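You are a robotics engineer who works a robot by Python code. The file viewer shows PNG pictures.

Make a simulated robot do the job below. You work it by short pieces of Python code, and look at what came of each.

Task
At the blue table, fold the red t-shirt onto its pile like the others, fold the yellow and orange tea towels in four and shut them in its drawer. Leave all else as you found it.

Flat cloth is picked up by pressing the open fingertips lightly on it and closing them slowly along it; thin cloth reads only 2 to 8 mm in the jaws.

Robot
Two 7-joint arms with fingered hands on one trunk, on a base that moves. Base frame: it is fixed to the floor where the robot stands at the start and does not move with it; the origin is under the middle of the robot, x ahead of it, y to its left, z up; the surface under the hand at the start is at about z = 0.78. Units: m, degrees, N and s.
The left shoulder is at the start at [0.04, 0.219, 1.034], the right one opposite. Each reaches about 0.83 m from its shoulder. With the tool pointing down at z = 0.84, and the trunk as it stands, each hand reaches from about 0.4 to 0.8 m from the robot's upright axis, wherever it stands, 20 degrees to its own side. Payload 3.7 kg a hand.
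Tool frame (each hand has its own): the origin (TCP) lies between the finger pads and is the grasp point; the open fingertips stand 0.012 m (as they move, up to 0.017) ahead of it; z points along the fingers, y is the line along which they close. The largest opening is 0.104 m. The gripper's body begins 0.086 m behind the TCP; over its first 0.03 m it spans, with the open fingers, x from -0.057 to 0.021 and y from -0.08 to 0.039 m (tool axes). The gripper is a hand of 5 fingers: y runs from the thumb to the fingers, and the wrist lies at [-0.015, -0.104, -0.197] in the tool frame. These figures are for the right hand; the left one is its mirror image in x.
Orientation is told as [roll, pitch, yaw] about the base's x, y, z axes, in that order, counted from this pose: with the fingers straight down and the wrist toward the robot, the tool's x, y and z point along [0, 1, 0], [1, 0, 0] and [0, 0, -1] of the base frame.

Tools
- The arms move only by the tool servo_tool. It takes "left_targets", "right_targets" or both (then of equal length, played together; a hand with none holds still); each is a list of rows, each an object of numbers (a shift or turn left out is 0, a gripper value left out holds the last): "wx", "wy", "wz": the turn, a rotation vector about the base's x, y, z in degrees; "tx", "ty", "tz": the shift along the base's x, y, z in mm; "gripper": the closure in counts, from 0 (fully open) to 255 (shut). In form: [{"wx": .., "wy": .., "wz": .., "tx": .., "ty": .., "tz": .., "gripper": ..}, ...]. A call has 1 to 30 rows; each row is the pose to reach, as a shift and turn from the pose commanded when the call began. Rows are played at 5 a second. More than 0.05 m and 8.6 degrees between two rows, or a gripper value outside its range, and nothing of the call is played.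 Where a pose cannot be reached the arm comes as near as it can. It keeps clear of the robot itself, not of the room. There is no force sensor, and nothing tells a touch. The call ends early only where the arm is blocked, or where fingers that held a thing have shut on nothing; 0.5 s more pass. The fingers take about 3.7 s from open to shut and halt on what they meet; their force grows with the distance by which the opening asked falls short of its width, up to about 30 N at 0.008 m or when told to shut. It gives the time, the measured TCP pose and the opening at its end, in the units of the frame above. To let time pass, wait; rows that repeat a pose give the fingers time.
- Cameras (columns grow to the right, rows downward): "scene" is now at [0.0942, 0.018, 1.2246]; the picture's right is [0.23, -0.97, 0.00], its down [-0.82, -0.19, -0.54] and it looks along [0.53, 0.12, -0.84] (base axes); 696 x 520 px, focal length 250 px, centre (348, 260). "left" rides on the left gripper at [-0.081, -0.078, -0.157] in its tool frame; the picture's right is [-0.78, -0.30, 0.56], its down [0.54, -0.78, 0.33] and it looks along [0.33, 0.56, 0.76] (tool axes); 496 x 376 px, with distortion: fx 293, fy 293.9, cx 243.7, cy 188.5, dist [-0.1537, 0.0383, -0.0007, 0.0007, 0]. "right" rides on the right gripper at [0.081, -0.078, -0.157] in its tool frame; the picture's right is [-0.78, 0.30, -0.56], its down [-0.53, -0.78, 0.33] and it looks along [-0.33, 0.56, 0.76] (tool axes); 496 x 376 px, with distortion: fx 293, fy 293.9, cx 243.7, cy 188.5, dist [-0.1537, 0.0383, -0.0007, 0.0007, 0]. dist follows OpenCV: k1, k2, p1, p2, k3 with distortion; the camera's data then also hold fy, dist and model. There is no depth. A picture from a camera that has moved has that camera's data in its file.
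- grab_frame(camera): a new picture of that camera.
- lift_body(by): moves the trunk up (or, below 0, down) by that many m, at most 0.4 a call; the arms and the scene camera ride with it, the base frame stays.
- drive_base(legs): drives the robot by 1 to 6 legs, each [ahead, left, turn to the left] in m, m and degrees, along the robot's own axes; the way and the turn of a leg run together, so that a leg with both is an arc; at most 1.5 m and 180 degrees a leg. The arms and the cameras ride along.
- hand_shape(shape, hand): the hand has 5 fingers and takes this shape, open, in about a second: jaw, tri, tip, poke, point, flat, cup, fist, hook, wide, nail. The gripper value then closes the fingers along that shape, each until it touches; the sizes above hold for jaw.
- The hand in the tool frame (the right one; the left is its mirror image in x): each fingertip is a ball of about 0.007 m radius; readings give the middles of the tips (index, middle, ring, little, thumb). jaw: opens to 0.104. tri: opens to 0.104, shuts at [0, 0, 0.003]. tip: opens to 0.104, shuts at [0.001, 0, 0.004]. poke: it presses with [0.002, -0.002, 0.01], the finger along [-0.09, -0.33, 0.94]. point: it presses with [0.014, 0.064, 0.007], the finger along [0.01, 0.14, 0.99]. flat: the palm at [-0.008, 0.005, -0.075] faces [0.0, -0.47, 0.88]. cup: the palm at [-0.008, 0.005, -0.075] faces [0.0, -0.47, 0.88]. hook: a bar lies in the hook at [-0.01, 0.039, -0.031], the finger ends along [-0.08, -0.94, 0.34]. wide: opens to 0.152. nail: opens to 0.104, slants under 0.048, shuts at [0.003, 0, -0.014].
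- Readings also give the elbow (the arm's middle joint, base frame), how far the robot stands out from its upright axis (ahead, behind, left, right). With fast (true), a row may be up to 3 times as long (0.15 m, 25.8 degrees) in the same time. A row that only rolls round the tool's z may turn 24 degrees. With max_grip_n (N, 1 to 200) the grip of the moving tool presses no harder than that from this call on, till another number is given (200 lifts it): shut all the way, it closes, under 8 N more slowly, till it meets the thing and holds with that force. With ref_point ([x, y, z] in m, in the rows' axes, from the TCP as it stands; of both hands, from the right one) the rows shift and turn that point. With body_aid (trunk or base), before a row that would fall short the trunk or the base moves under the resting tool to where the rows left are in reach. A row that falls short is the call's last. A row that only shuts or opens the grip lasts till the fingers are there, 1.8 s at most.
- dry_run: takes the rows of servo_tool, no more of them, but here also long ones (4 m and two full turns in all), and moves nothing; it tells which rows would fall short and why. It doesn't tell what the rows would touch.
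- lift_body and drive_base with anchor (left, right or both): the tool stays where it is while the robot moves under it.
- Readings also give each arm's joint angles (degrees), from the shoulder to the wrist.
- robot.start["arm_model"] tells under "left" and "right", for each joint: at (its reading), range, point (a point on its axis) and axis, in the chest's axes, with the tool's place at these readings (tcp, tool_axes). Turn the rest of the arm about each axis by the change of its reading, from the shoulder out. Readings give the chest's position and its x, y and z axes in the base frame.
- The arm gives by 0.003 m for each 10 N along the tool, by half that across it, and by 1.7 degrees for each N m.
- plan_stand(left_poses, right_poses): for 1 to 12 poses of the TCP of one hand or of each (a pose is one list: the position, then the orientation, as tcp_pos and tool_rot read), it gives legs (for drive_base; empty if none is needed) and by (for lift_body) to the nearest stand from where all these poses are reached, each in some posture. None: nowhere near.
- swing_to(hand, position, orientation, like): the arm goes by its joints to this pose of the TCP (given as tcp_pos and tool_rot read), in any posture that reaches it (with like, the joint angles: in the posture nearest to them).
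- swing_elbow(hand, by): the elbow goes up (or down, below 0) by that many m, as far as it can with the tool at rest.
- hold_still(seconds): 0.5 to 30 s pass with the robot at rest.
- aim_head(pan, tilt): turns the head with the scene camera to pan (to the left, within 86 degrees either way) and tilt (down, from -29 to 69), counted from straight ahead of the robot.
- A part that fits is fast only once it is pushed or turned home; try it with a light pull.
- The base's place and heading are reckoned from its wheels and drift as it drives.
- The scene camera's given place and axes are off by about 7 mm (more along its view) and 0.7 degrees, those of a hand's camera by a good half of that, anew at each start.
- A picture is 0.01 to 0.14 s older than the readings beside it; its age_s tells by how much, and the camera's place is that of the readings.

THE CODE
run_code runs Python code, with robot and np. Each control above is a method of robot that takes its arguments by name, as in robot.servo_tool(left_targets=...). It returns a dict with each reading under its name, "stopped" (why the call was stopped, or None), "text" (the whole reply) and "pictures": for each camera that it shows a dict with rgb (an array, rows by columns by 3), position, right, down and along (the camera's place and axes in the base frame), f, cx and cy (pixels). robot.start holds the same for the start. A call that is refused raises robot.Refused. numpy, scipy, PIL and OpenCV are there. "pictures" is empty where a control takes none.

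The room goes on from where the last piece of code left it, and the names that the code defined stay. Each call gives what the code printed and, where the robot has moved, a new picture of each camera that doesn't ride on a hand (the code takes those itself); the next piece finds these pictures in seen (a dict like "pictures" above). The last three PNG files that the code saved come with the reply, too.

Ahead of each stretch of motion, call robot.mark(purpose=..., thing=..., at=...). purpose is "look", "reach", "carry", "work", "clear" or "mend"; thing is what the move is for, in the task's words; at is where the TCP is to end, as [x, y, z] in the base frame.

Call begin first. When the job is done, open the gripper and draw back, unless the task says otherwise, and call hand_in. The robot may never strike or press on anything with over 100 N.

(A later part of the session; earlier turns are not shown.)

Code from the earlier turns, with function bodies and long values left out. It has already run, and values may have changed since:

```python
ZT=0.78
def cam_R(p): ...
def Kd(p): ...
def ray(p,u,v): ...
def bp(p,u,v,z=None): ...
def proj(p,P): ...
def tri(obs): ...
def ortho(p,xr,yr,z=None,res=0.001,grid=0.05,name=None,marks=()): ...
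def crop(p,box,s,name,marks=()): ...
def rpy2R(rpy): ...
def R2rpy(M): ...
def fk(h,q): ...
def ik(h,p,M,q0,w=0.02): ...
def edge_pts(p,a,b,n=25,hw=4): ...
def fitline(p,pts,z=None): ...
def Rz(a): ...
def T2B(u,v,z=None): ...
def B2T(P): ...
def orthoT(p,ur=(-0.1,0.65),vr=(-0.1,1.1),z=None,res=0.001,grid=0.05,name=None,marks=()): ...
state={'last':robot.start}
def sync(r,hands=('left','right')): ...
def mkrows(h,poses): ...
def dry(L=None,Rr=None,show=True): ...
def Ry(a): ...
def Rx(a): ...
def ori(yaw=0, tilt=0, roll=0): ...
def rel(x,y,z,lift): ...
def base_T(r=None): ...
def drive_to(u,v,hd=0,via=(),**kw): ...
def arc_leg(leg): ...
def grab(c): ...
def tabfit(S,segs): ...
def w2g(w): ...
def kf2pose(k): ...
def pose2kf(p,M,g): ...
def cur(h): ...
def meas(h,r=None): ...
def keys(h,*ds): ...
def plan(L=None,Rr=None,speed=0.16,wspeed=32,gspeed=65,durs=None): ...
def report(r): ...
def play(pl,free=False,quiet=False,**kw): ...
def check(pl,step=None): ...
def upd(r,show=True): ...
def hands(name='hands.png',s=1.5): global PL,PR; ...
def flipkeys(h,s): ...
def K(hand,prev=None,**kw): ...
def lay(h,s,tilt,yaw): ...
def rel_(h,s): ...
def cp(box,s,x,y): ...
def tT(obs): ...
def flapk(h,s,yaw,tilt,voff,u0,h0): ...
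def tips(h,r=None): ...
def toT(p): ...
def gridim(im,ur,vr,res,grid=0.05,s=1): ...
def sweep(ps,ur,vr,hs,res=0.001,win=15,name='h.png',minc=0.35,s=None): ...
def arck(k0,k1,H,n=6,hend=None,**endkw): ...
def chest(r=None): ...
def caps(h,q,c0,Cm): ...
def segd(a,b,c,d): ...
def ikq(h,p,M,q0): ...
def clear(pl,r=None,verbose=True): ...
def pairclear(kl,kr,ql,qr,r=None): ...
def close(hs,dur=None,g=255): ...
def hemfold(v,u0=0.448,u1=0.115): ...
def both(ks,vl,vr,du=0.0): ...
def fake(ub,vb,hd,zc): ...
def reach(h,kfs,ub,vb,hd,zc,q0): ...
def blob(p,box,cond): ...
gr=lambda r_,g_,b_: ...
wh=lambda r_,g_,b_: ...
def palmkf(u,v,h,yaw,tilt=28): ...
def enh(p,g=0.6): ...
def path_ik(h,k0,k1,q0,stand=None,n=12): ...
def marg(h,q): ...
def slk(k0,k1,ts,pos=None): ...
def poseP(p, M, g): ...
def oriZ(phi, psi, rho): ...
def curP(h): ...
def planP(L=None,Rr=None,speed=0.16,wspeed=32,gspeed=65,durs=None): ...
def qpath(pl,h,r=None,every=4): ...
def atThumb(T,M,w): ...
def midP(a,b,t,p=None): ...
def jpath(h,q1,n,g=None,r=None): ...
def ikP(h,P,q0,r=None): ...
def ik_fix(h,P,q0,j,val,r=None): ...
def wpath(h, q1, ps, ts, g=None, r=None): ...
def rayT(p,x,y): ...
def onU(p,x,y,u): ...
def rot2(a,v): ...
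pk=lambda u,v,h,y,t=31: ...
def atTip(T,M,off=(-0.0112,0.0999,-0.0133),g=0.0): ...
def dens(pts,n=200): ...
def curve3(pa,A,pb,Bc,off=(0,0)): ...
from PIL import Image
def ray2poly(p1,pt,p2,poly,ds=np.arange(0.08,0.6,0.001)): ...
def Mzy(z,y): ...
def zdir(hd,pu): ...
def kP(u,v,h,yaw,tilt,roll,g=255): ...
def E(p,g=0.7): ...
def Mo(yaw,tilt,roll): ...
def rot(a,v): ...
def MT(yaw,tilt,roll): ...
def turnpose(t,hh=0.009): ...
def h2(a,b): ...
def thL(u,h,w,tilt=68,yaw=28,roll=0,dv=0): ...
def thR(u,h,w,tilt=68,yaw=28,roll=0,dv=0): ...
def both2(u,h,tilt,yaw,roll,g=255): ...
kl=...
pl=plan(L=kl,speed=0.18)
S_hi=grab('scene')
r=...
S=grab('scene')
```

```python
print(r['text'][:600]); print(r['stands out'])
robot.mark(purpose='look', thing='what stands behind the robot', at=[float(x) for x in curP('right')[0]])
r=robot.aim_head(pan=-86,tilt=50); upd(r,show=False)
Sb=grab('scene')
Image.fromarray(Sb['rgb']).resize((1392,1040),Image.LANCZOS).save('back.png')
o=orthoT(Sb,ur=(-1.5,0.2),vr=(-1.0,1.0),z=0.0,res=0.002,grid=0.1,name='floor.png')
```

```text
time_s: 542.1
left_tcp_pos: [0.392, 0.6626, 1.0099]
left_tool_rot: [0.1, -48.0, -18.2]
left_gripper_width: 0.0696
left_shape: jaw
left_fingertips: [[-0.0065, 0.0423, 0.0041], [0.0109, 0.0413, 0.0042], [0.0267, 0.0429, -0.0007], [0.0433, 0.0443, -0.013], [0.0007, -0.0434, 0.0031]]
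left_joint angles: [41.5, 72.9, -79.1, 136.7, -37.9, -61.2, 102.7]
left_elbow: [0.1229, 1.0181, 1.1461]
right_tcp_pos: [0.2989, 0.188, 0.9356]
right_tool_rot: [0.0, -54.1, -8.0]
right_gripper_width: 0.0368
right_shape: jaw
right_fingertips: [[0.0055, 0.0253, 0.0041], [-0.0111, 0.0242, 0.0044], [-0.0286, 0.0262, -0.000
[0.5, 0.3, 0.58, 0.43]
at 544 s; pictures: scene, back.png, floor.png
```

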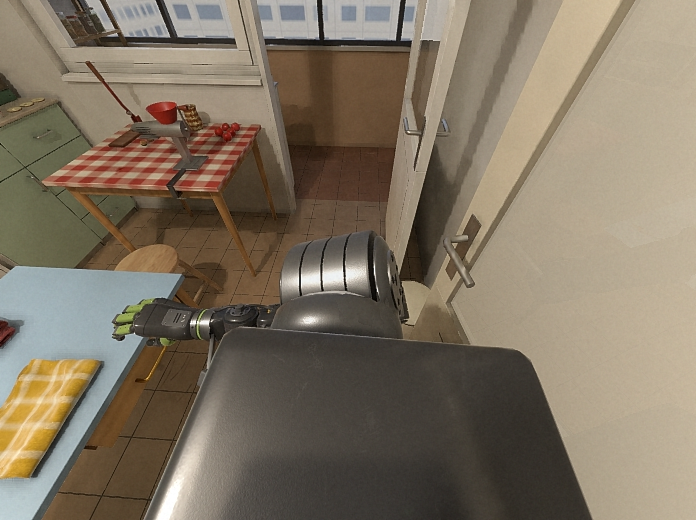

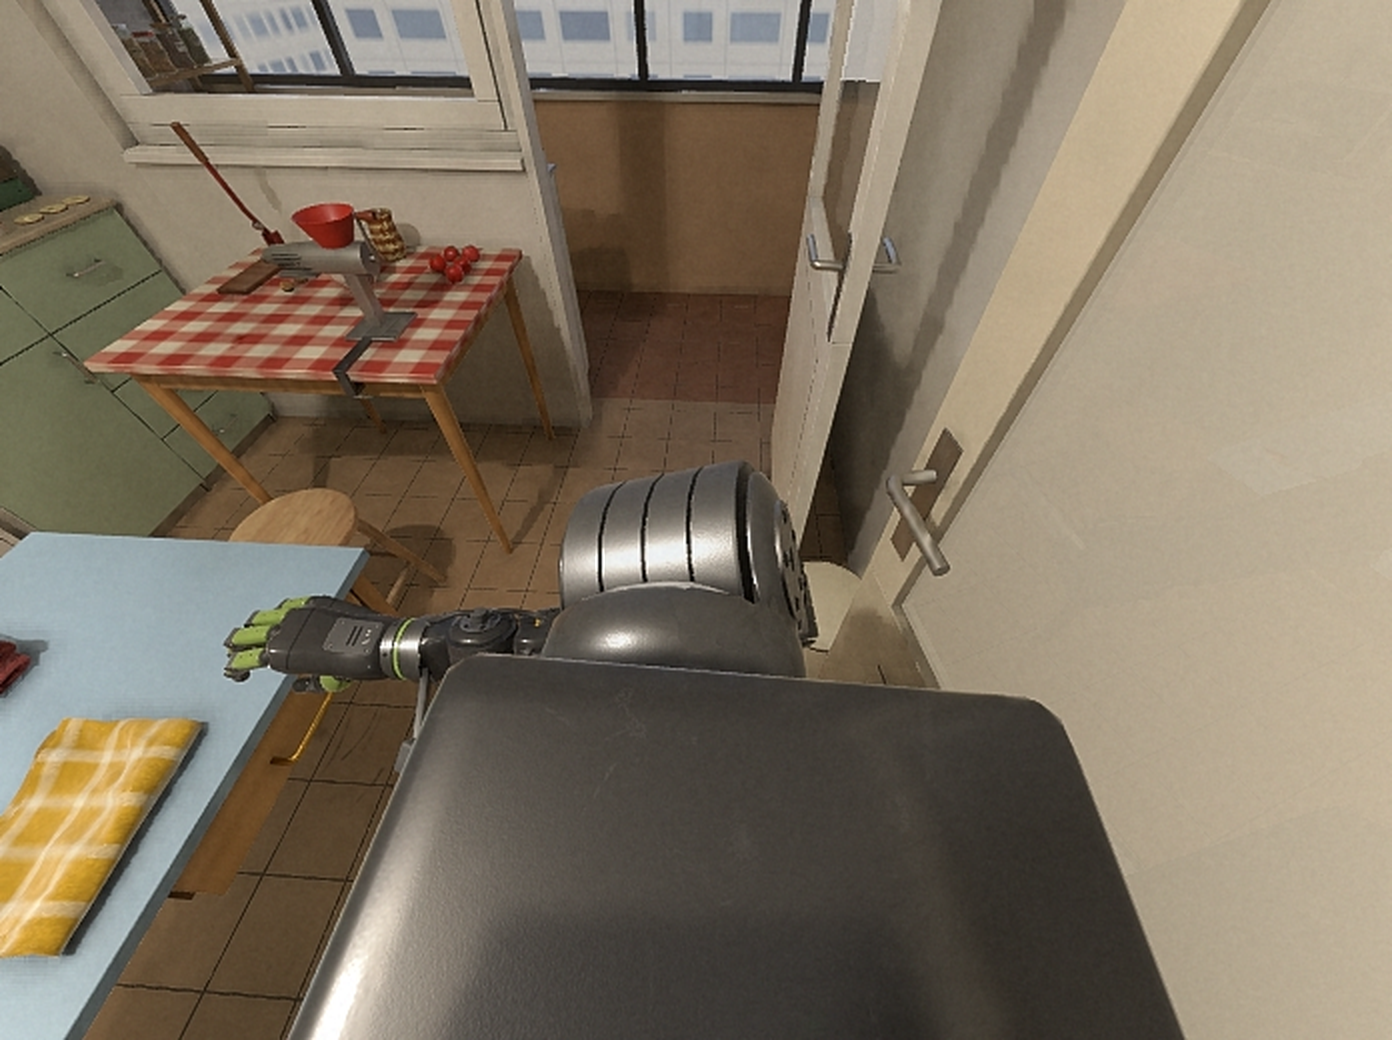

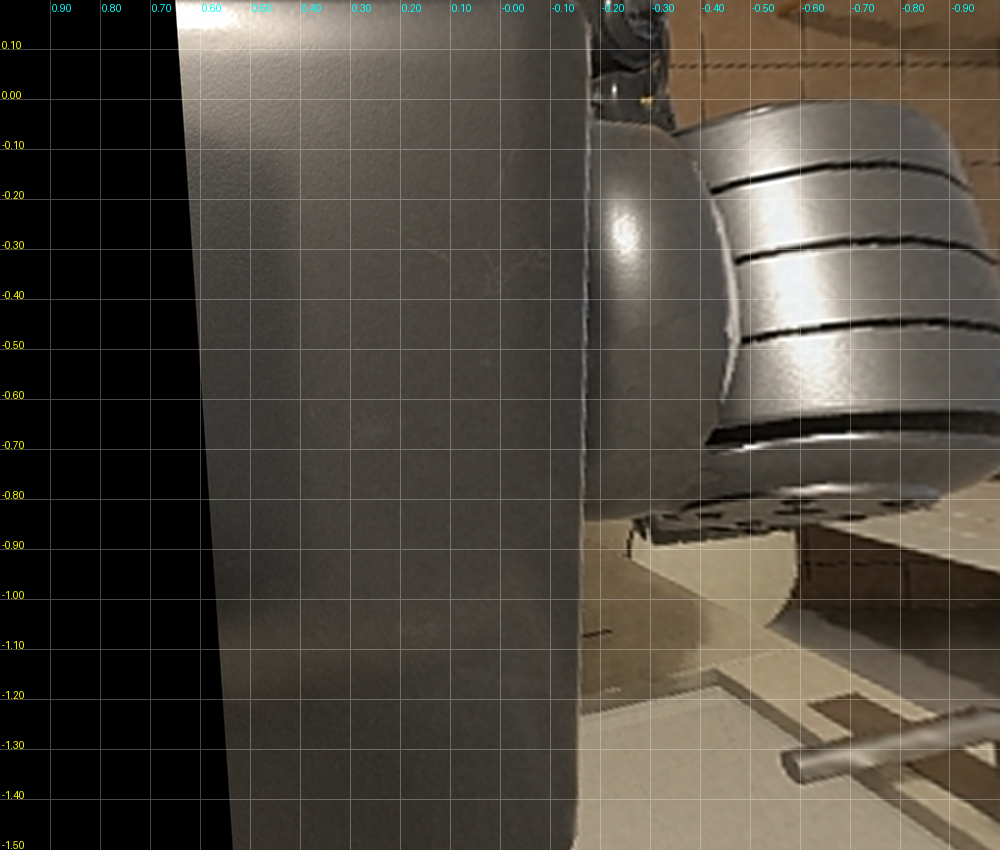

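```python
for z in (0.95,1.05):
    print(z,[np.round(B2T(bp(Sb,x,y,z))[:2],2) for x,y in [(447,240),(471,286),(466,240)]])
print('floor',[np.round(B2T(bp(Sb,x,y,0))[:2],2) for x,y in [(422,283),(440,292),(465,335)]])
crop(Sb,(370,200,500,360),7,'back.png')
r=robot.aim_head(pan=-12,tilt=52); upd(r,show=False)
S=grab('scene')
```

```text
0.95 [array([-0.79, -0.04]), array([-0.82,  0.11]), array([-0.84, -0.04])]
1.05 [array([-0.74,  0.06]), array([-0.76,  0.18]), array([-0.78,  0.06])]
floor [array([-1.  , -0.58]), array([-1.12, -0.51]), array([-1.21, -0.21])]
at 546 s; pictures: scene, back.png
```

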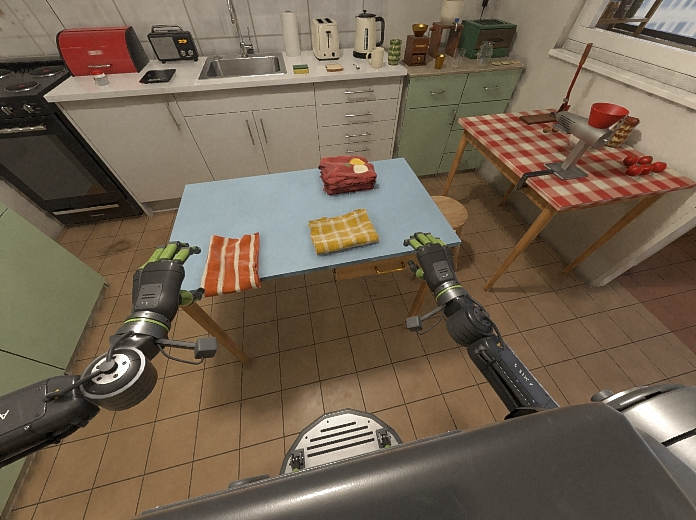

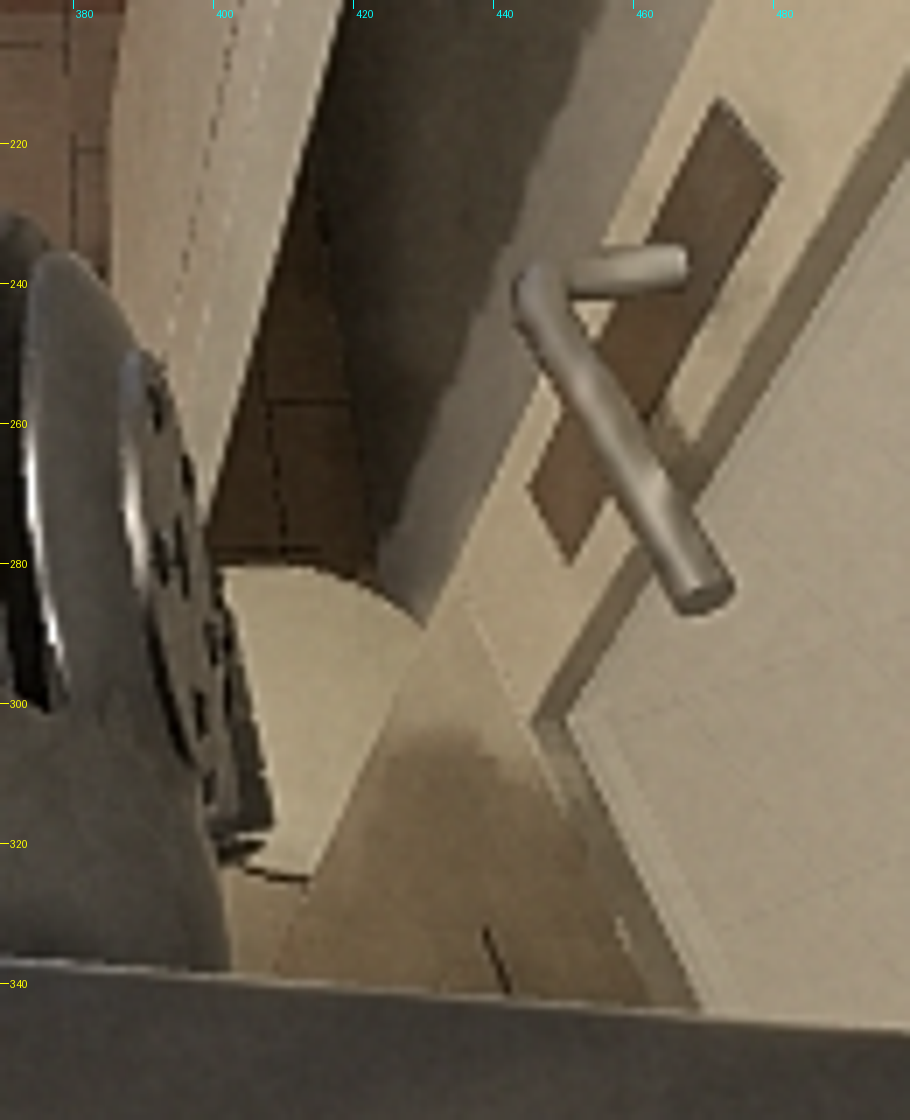

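```python
bu,bv,bh=base_T()
for dz in (0.10,0.14,0.18):
    out=reach('right',[np.array([uu,0.245,-0.077,0,80,0,200.]) for uu in (-0.003,-0.1,-0.2,-0.3)],bu,bv,bh,1.2265-dz,np.array([20,10,-10,60,0,20,0.]))
    print(dz,[(np.round(o[0]).astype(int).tolist(),round(o[1],3),np.round(o[2],2).tolist()) for o in (out[0],out[2],out[3])])
PR1=grab('right'); S1=S
crop(E(PR1,0.6),(0,260,250,376),6,'R.png'); crop(E(S,0.7),(325,245,425,290),13,'S.png')
```

```text
0.1 [([19, 9, -4, 30, 5, 67, 6], np.float64(0.0), [-0.42, 0.26, 0.84]), ([-20, 11, 0, 72, 8, 64, 4], np.float64(0.0), [-0.63, 0.25, 0.83]), ([-34, 10, 2, 78, 8, 72, 4], np.float64(0.0), [-0.7, 0.25, 0.86])]
0.14 [([11, 10, -3, 52, 6, 54, 5], np.float64(0.0), [-0.47, 0.26, 0.78]), ([-24, 11, 2, 84, 8, 56, 4], np.float64(0.0), [-0.66, 0.25, 0.79]), ([-39, 10, 3, 90, 9, 66, 4], np.float64(0.0), [-0.73, 0.25, 0.83])]
0.18 [([7, 11, -1, 65, 7, 44, 5], np.float64(0.0), [-0.49, 0.25, 0.74]), ([-28, 11, 4, 95, 9, 49, 4], np.float64(0.0), [-0.68, 0.25, 0.76]), ([-44, 10, 5, 100, 9, 60, 4], np.float64(0.0), [-0.75, 0.25, 0.81])]
at 546 s; pictures: R.png, S.png
```

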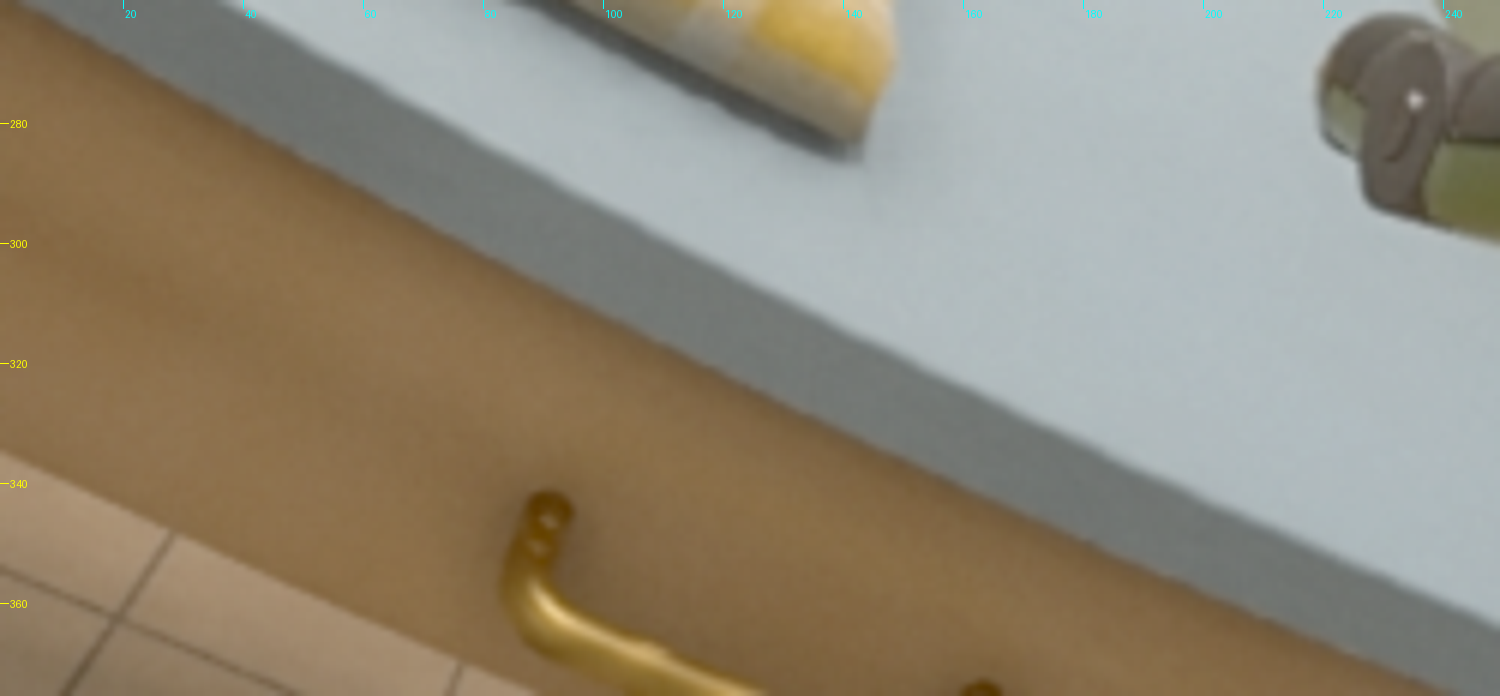

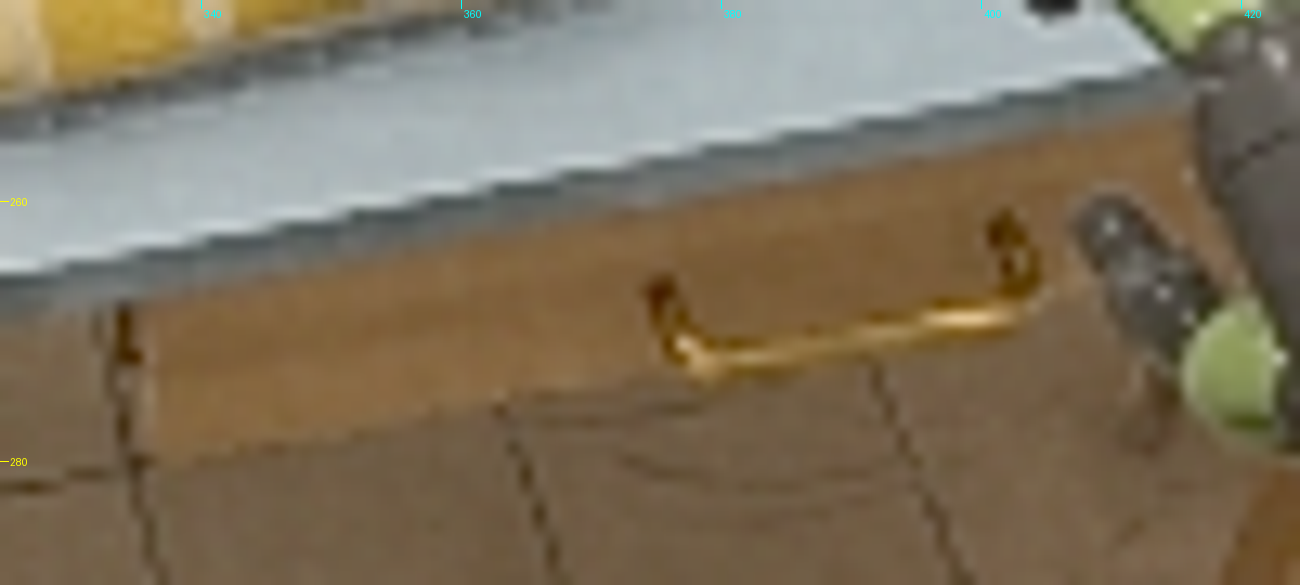

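```python
robot.mark(purpose='reach', thing='drawer', at=[float(x) for x in T2B(-0.005,0.247,ZT-0.077)])
r=robot.lift_body(by=-0.14); upd(r)
kr=keys('right',dict(u=-0.105,v=0.255,h=-0.045,tilt=70,yaw=2),dict(u=-0.068,v=0.247,h=-0.075,tilt=80,yaw=0))
pl=plan(Rr=kr,speed=0.10)
ok=check(pl)
if ok:
    r=play(pl)
    S=grab('scene'); PR=grab('right'); PL=grab('left')
    Image.fromarray(E(PR,0.6)['rgb']).resize((1488,1128),Image.LANCZOS).save('R.png')
    Image.fromarray(E(PL,0.6)['rgb']).resize((992,752),Image.LANCZOS).save('L.png')
```

```text
t=546.8 stopped=the arm was blocked (the scanner: something stands in the trunk's way); the commanded pose is now the measured one
 left: uvh=[-0.1271  0.756   0.229 ] ytr=[-5.7 48.   0.1] w=0.0696 err_mm=[0. 0. 0.] elbow=[-0.47  1.05  1.14] q=[ 41  73 -79 137 -38 -61 103]
 right: uvh=[-0.1161  0.2721  0.1551] ytr=[ 4.4 54.1 -0. ] w=0.0368 err_mm=[0. 0. 0.] elbow=[-0.62  0.17  0.95] q=[-19  27  -4 120 -42 -12  65]
 base [-0.584  0.53  -0.3  ] chest z 1.2265
13 rows (step 1 ): ['right hand would fall short: row 12, 13 (row 12: the arm is stretched; short by 0.009 m and 2.0 degrees; the last pose is in reach with the trunk moved by -0.1 m; with body_aid the robot looks for a place from which the rows are in reach)']
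at 547 s; pictures: scene
```

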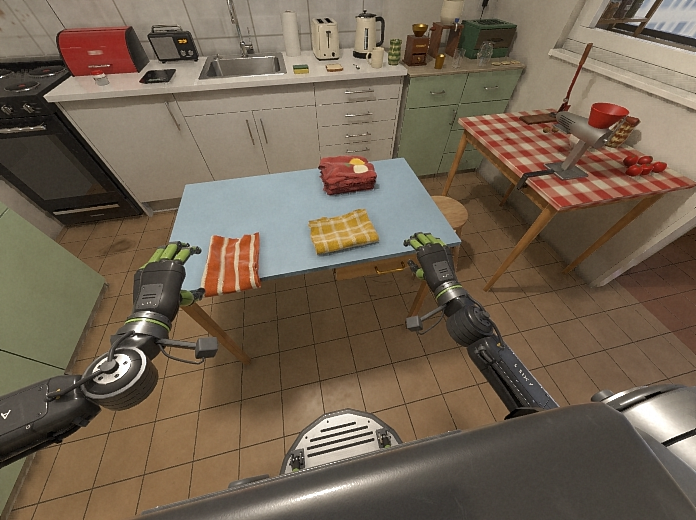

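```python
robot.mark(purpose='reach', thing='drawer', at=[float(x) for x in T2B(-0.005,0.247,ZT-0.077)])
r=robot.drive_base(legs=[arc_leg(drive_to(-0.538,0.535,0)[0])]); upd(r)
if r['stopped'] is None:
    r=robot.lift_body(by=-0.13); upd(r)
print(r['stands out'])
```

```text
t=548.3 stopped=None
 left: uvh=[-0.0816  0.7636  0.2282] ytr=[-5.5 47.9  0.1] w=0.0696 err_mm=[0. 0. 0.] elbow=[-0.42  1.05  1.14] q=[ 41  73 -79 137 -38 -61 103]
 right: uvh=[-0.0686  0.28    0.1545] ytr=[ 4.6 54.   0. ] w=0.0368 err_mm=[0. 0. 0.] elbow=[-0.57  0.17  0.95] q=[-19  27  -4 120 -42 -13  65]
 base [-0.539  0.539  0.   ] chest z 1.2267
t=551.0 stopped=the arm was blocked (the scanner: something stands in the trunk's way); the commanded pose is now the measured one
 left: uvh=[-0.0835  0.7631  0.1607] ytr=[-5.5 48.1  0.1] w=0.0696 err_mm=[0. 0. 0.] elbow=[-0.42  1.05  1.08] q=[ 41  73 -79 137 -38 -61 103]
 right: uvh=[-0.0711  0.2796  0.0865] ytr=[ 4.7 54.1  0. ] w=0.0368 err_mm=[0. 0. 0.] elbow=[-0.57  0.17  0.88] q=[-19  27  -4 120 -42 -13  66]
 base [-0.539  0.539  0.   ] chest z 1.158
[0.5, 0.35, 0.58, 0.43]
at 551 s; pictures: scene
```

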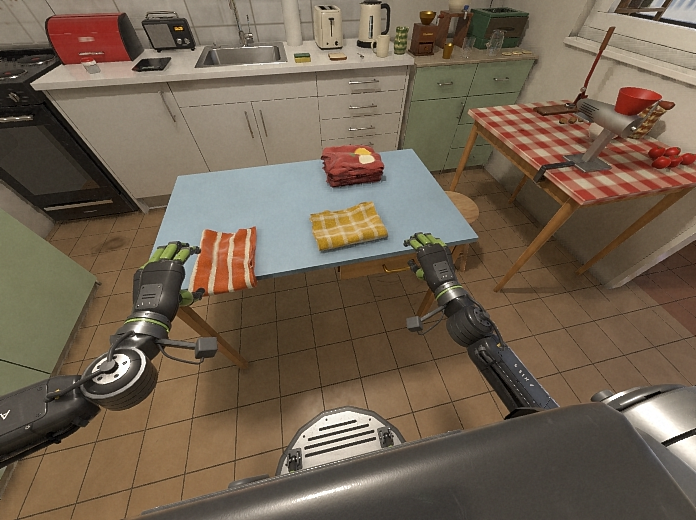

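```python
for tl in (74,78):
    kr=keys('right',dict(u=-0.10,v=0.262,h=0.0,tilt=64,yaw=2),dict(u=-0.085,v=0.25,h=-0.062,tilt=tl-2,yaw=0),dict(u=-0.055,v=0.247,h=-0.076,tilt=tl,yaw=0),dict(u=-0.003),dict(u=-0.25))
    pl=plan(Rr=kr,speed=0.14)
    ok=check(pl); qpath(pl,'right',every=5)
```

```text
18 rows (step 1 ): ['every row is in reach']
right 4 [-10. -11.  31.  79. -44.  51.  36.] 0.0001 [-0.54  0.37  0.85]
right 9 [ 10.  -4.  35.  47. -40.  63.  24.] 0.0001 [-0.43  0.33  0.85]
right 14 [-15. -11.  36.  71. -38.  68.  31.] 0.0 [-0.57  0.37  0.85]
right 17 [-24. -13.  38.  75. -36.  75.  32.] 0.0002 [-0.62  0.38  0.87]
18 rows (step 1 ): ['every row is in reach']
right 4 [ -8. -11.  32.  75. -42.  56.  34.] 0.0 [-0.53  0.36  0.85]
right 9 [ 13.  -2.  36.  37. -38.  71.  20.] 0.0002 [-0.41  0.32  0.85]
right 14 [-13. -10.  37.  66. -36.  74.  29.] 0.0 [-0.56  0.36  0.85]
right 17 [-22. -12.  39.  70. -34.  80.  30.] 0.0002 [-0.6   0.37  0.86]
at 551 s; pictures: scene
```

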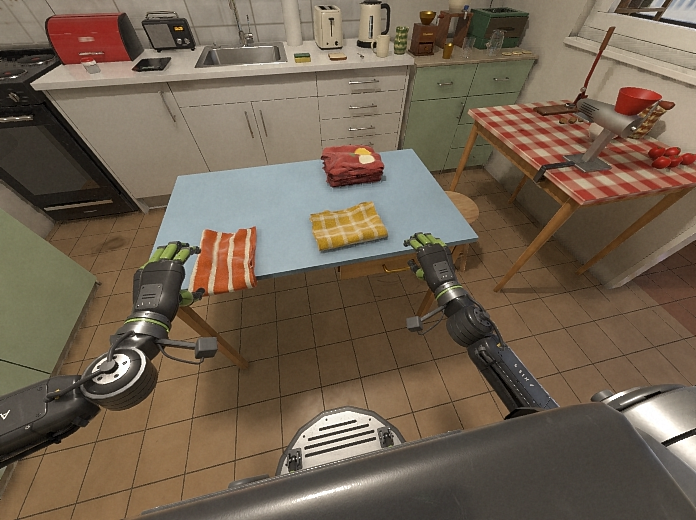

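```python
kr=keys('right',dict(u=-0.098,v=0.264,h=0.0,tilt=65,yaw=2),dict(u=-0.088,v=0.251,h=-0.06,tilt=76,yaw=0),dict(u=-0.06,v=0.247,h=-0.076,tilt=79,yaw=0))
pl=plan(Rr=kr,speed=0.12)
r=play(pl)
print(r['chest position'], r['stands out'])
S=grab('scene'); PR=grab('right'); PL=grab('left')
Image.fromarray(E(PR,0.6)['rgb']).resize((1488,1128),Image.LANCZOS).save('R.png')
crop(E(S,0.7),(325,240,445,320),10,'S.png')
```

```text
["right joints allow a turn about the tool's z of: [40.0, -170.0]"]
t=553.8 stopped=None
 left: uvh=[-0.0832  0.7634  0.1602] ytr=[-5.5 48.   0.1] w=0.0696 err_mm=[ 0.3  0.4 -0.5] elbow=[-0.42  1.05  1.08] q=[ 41  73 -79 137 -38 -61 103]
 right: uvh=[-0.0588  0.2467 -0.0771] ytr=[-0.3 78.9  0.2] w=0.0368 err_mm=[ 1.2 -0.3 -1.1] elbow=[-0.47  0.3   0.84] q=[  2   1  20  48 -19  68  16]
[-0.0583, 0.5362, 1.1575] [0.5, 0.35, 0.58, 0.35]
at 554 s; pictures: scene, R.png, S.png
```

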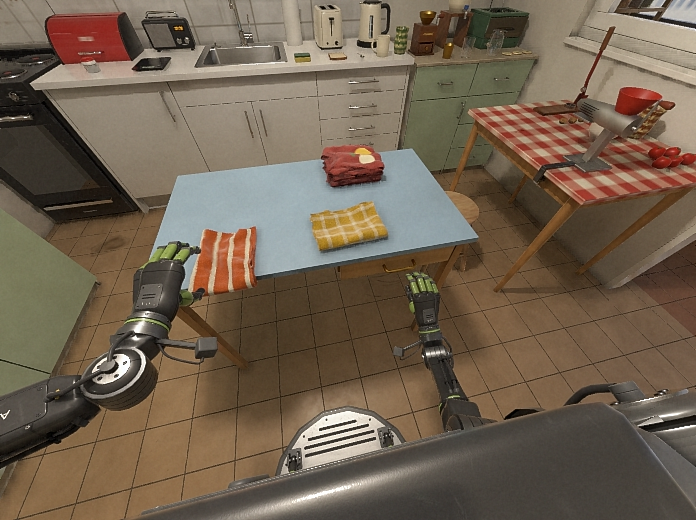

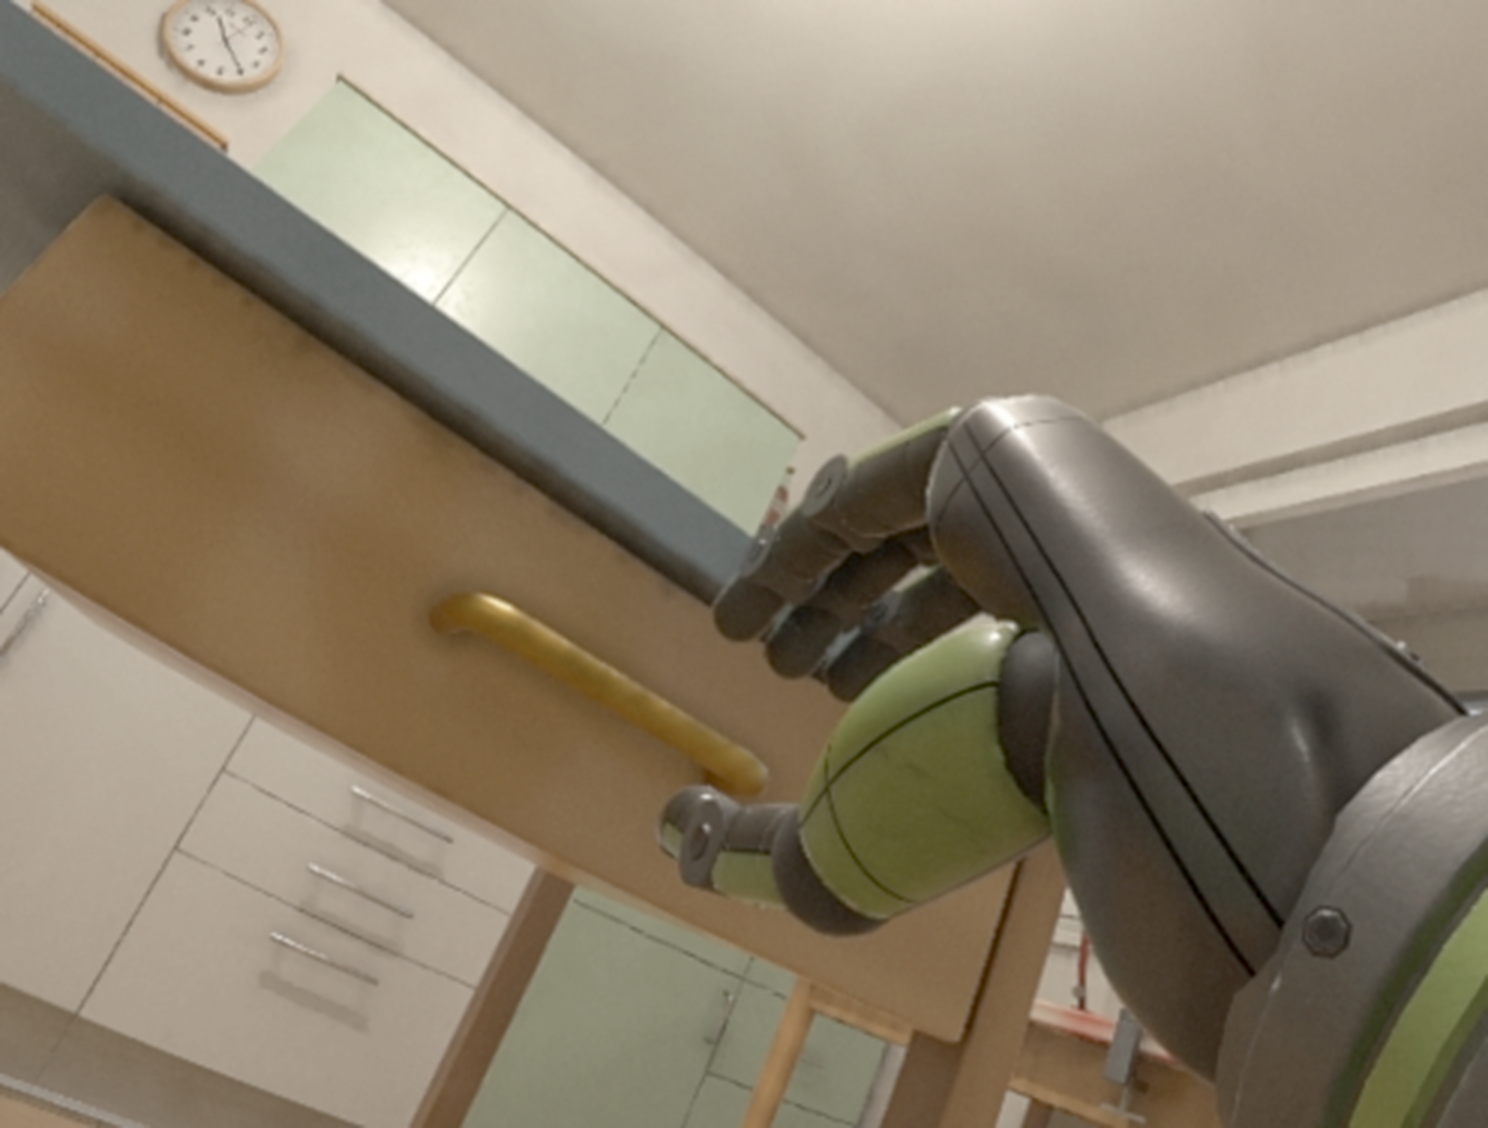

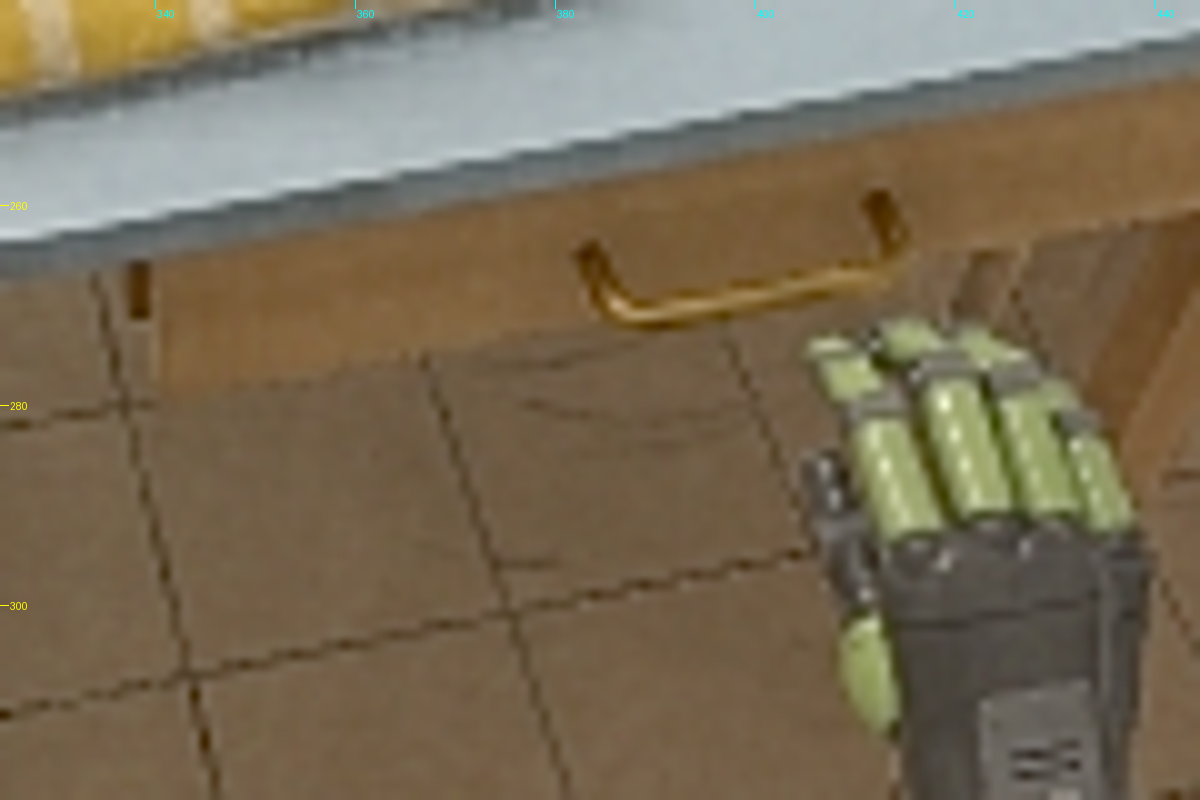

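```python
print('post L (scene)',tT([(PR,448/3,618/3),(S,383.3,265)]),' (PR1)',tT([(PR,448/3,618/3),(PR1,90.8,345)]))
print('bend L',tT([(PR,487/3,611/3),(S,386.5,271)]),tT([(PR,487/3,611/3),(PR1,88,362)]))
print('bend R',tT([(PR,750/3,776/3),(S,413.7,265.5)]))
print('bar mid',ray2poly(PR,(620/3,690/3),S,[(388,271.3),(412,266.7)],ds=np.arange(0.1,0.4,0.001)))
for nm,px in [('top L',(107,195)),('bot R',(962,1042)),('bot mid',(300,735)),('top mid',(500,463))]:
    print(nm,[np.round(onU(PR,px[0]/3,px[1]/3,uu),3) for uu in (0.02,0.03)])
print('slab lower edge',np.round(onU(PR,400/3,372/3,-0.003),3),'upper',np.round(onU(PR,450/3,312/3,-0.003),3))
t=tips('right'); print(np.round(t,3)); print([np.round(proj(PR,T2B(x[0],x[1],ZT+x[2]))*3) for x in t]); print([np.round(proj(S,T2B(x[0],x[1],ZT+x[2])),1) for x in t])
```

```text
post L (scene) (array([ 0.0098,  0.3031, -0.072 ]), array([0.0017, 0.0017]))  (PR1) (array([ 0.0241,  0.2999, -0.0686]), array([0.0001, 0.0001]))
bend L (array([-0.0159,  0.2996, -0.0713]), array([0.0025, 0.0025])) (array([-0.0039,  0.2956, -0.0677]), array([0.0003, 0.0003]))
bend R (array([-0.0127,  0.2101, -0.0715]), array([0.0008, 0.0008]))
bar mid [([-0.018, 0.258, -0.071], np.float64(0.6))]
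top L [array([ 0.02 ,  0.441, -0.022]), array([ 0.03 ,  0.445, -0.018])]
bot R [array([ 0.02 ,  0.068, -0.111]), array([ 0.03 ,  0.057, -0.111])]
bot mid [array([ 0.02 ,  0.318, -0.116]), array([ 0.03 ,  0.318, -0.116])]
top mid [array([ 0.02 ,  0.311, -0.022]), array([ 0.03 ,  0.31 , -0.018])]
slab lower edge [-0.003  0.347 -0.026] upper [-0.003  0.346 -0.003]
[[-0.05   0.252 -0.053]
 [-0.05   0.236 -0.054]
 [-0.054  0.218 -0.051]
 [-0.065  0.205 -0.048]
 [-0.06   0.247 -0.104]]
[array([727., 628.]), array([778., 668.]), array([846., 692.]), array([918., 705.]), array([674., 846.])]
[array([406.2, 273.6]), array([411.2, 272.9]), array([417.3, 272.5]), array([423. , 274.2]), array([406., 285.])]
at 554 s; pictures: none, as the robot has not moved
```

```python
PR2=PR
kr=keys('right',dict(u=-0.035,v=0.26,h=-0.075,g=w2g(0.032)),dict(u=-0.013,v=0.263,h=-0.075,g=w2g(0.03)))
pl=plan(Rr=kr,speed=0.06)
ok=check(pl)
if ok:
    r=play(pl)
    S=grab('scene'); PR=grab('right')
    Image.fromarray(E(PR,0.6)['rgb']).resize((1488,1128),Image.LANCZOS).save('R.png')
    crop(E(S,0.7),(350,240,440,300),13,'S.png')
```

```text
5 rows (step 1 ): ['every row is in reach']
["right joints allow a turn about the tool's z of: [40.0, -170.0]"]
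t=555.2 stopped=None
 left: uvh=[-0.0831  0.7638  0.1601] ytr=[-5.5 48.  -0. ] w=0.0696 err_mm=[ 0.4  0.7 -0.6] elbow=[-0.42  1.05  1.07] q=[ 41  73 -79 137 -38 -61 103]
 right: uvh=[-0.0119  0.2619 -0.0762] ytr=[-0.3 78.9  0.2] w=0.0316 err_mm=[ 1.1 -1.1 -1.2] elbow=[-0.42  0.3   0.85] q=[ 11   1  19  38 -19  70  13]
at 555 s; pictures: scene, R.png, S.png
```

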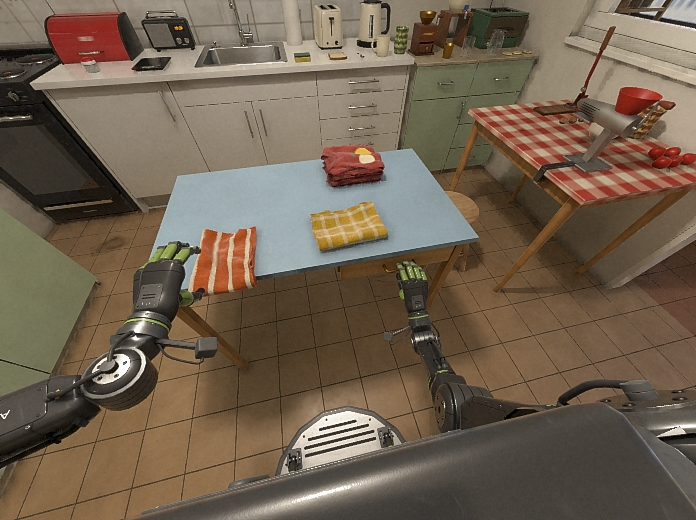

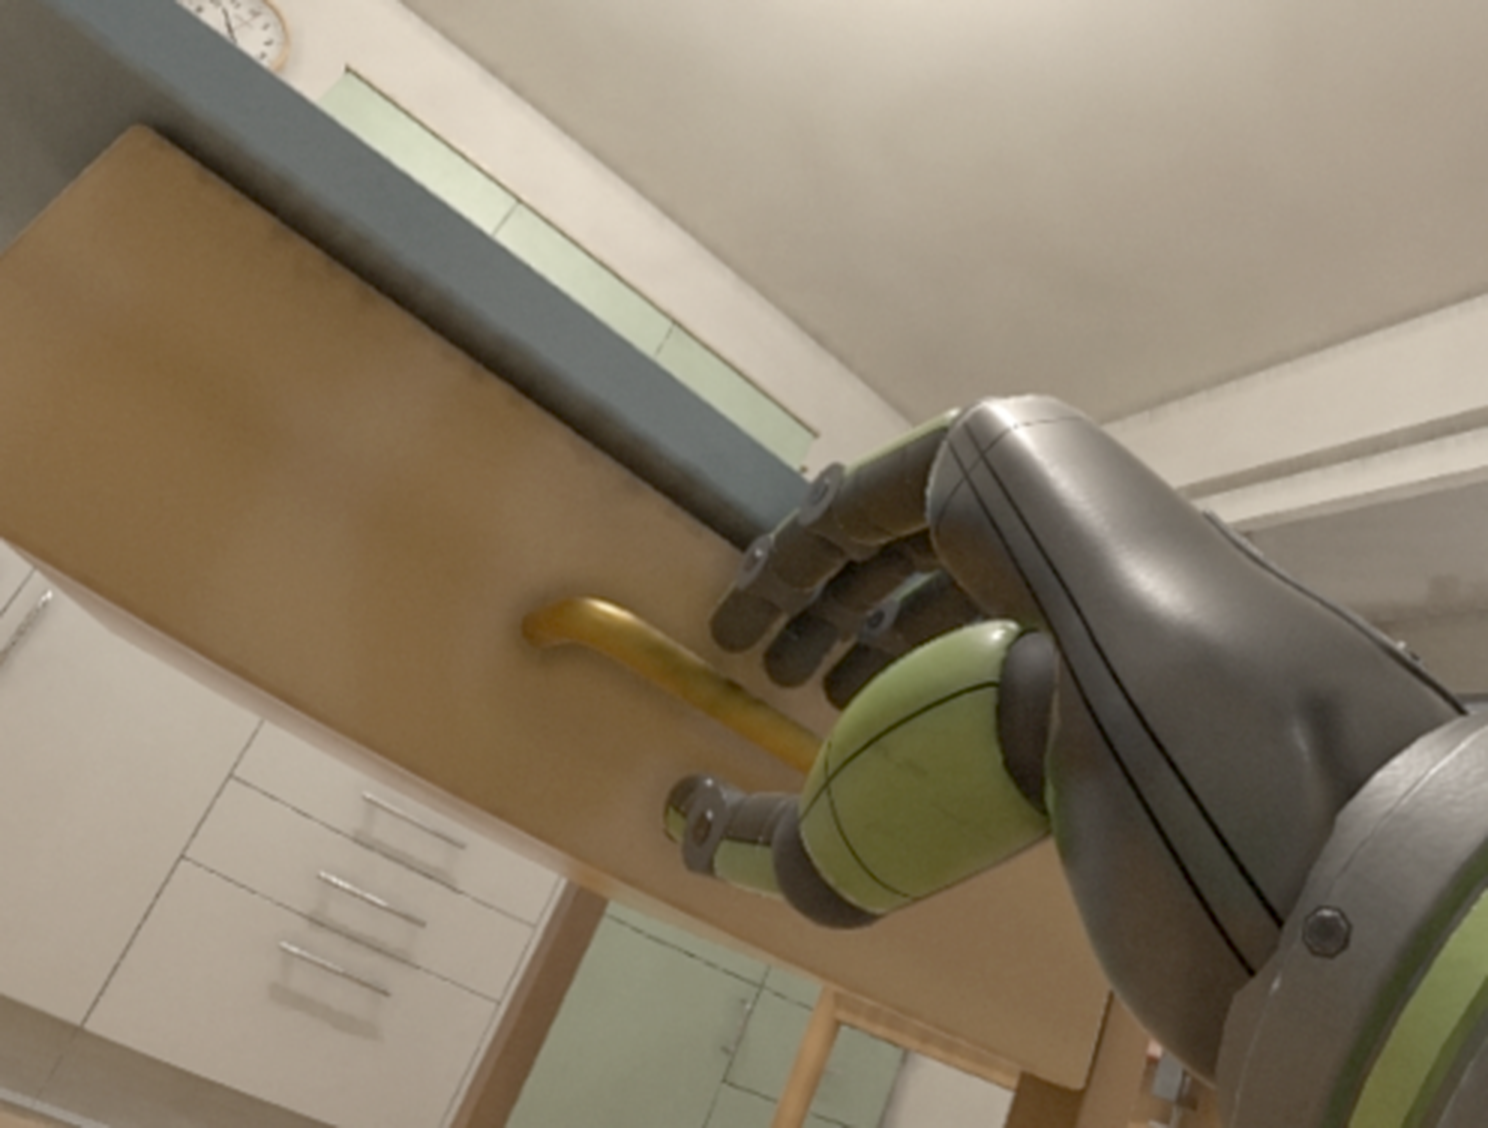

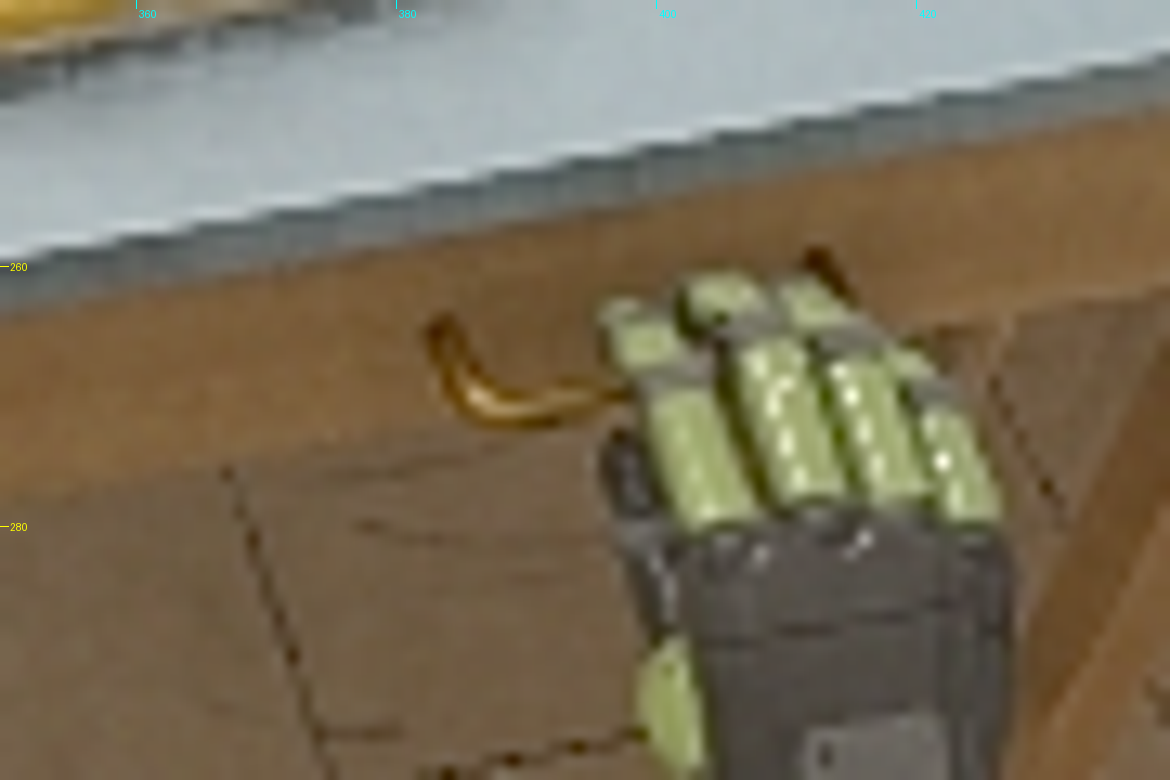

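```python
print('post',tT([(PR2,448/3,618/3),(PR,545/3,628/3)]))
print('bend',tT([(PR2,487/3,611/3),(PR,597/3,618/3)]))
print('botR',tT([(PR2,962/3,1042/3),(PR,1083/3,1089/3)]))
print('topL',tT([(PR2,107/3,195/3),(PR,137/3,125/3)]))
print('bar',ray2poly(PR,(730/3,702/3),S,[(388,271.3),(412,266.7)],ds=np.arange(0.1,0.4,0.001)))
for uu in (-0.016,-0.01,-0.004): print(uu,np.round(onU(PR,730/3,702/3,uu),4),np.round(onU(PR2,620/3,690/3,uu),4))
```

```text
post (array([ 0.0175,  0.3007, -0.0697]), array([0.0003, 0.0003]))
bend (array([ 0.0024,  0.2946, -0.0657]), array([0.0005, 0.0005]))
botR (array([ 0.0342,  0.0528, -0.1106]), array([0.0001, 0.0001]))
topL (array([ 0.0201,  0.4409, -0.0219]), array([0.0003, 0.0003]))
bar [([-0.017, 0.266, -0.071], np.float64(0.5))]
-0.016 [-0.016  0.265 -0.071] [-0.016  0.257 -0.07 ]
-0.01 [-0.01   0.262 -0.069] [-0.01   0.255 -0.069]
-0.004 [-0.004  0.26  -0.067] [-0.004  0.253 -0.067]
at 555 s; pictures: none, as the robot has not moved
```

```python
kr=keys('right',dict(u=-0.006,v=0.263,h=-0.072,g=w2g(0.02)))
r=play(plan(Rr=kr,speed=0.03))
r=close(['right'])
PR=grab('right'); crop(E(PR,0.6),(150,150,350,320),5,'R.png')
```

```text
["right joints allow a turn about the tool's z of: [40.0, -170.0]"]
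t=556.1 stopped=None
 left: uvh=[-0.083   0.7638  0.1601] ytr=[-5.5 48.  -0. ] w=0.0696 err_mm=[ 0.5  0.7 -0.6] elbow=[-0.42  1.05  1.07] q=[ 41  73 -79 137 -38 -61 103]
 right: uvh=[-0.0045  0.2621 -0.0735] ytr=[-0.2 78.9  0.1] w=0.0212 err_mm=[ 1.5 -0.9 -1.5] elbow=[-0.42  0.3   0.85] q=[ 12   1  19  37 -19  69  13]
["right joints allow a turn about the tool's z of: [40.0, -170.0]"]
t=558.6 stopped=None
 left: uvh=[-0.0819  0.7636  0.1597] ytr=[-5.4 47.9  0.1] w=0.0696 err_mm=[ 1.6  0.6 -1. ] elbow=[-0.42  1.05  1.08] q=[ 41  73 -79 137 -38 -61 103]
 right: uvh=[-0.0011  0.2631 -0.0775] ytr=[ 1.1 78.4 -1.3] w=0.0055 err_mm=[ 4.9  0.1 -5.5] elbow=[-0.41  0.3   0.85] q=[ 12   1  19  36 -20  69  12]
right [[2.6, 4.8, 1.7], [-9.7, 5.1, 1.9], [-26.4, 7.7, -0.3], [-0.2, -4.7, 0.4]]
at 559 s; pictures: scene, R.png
```

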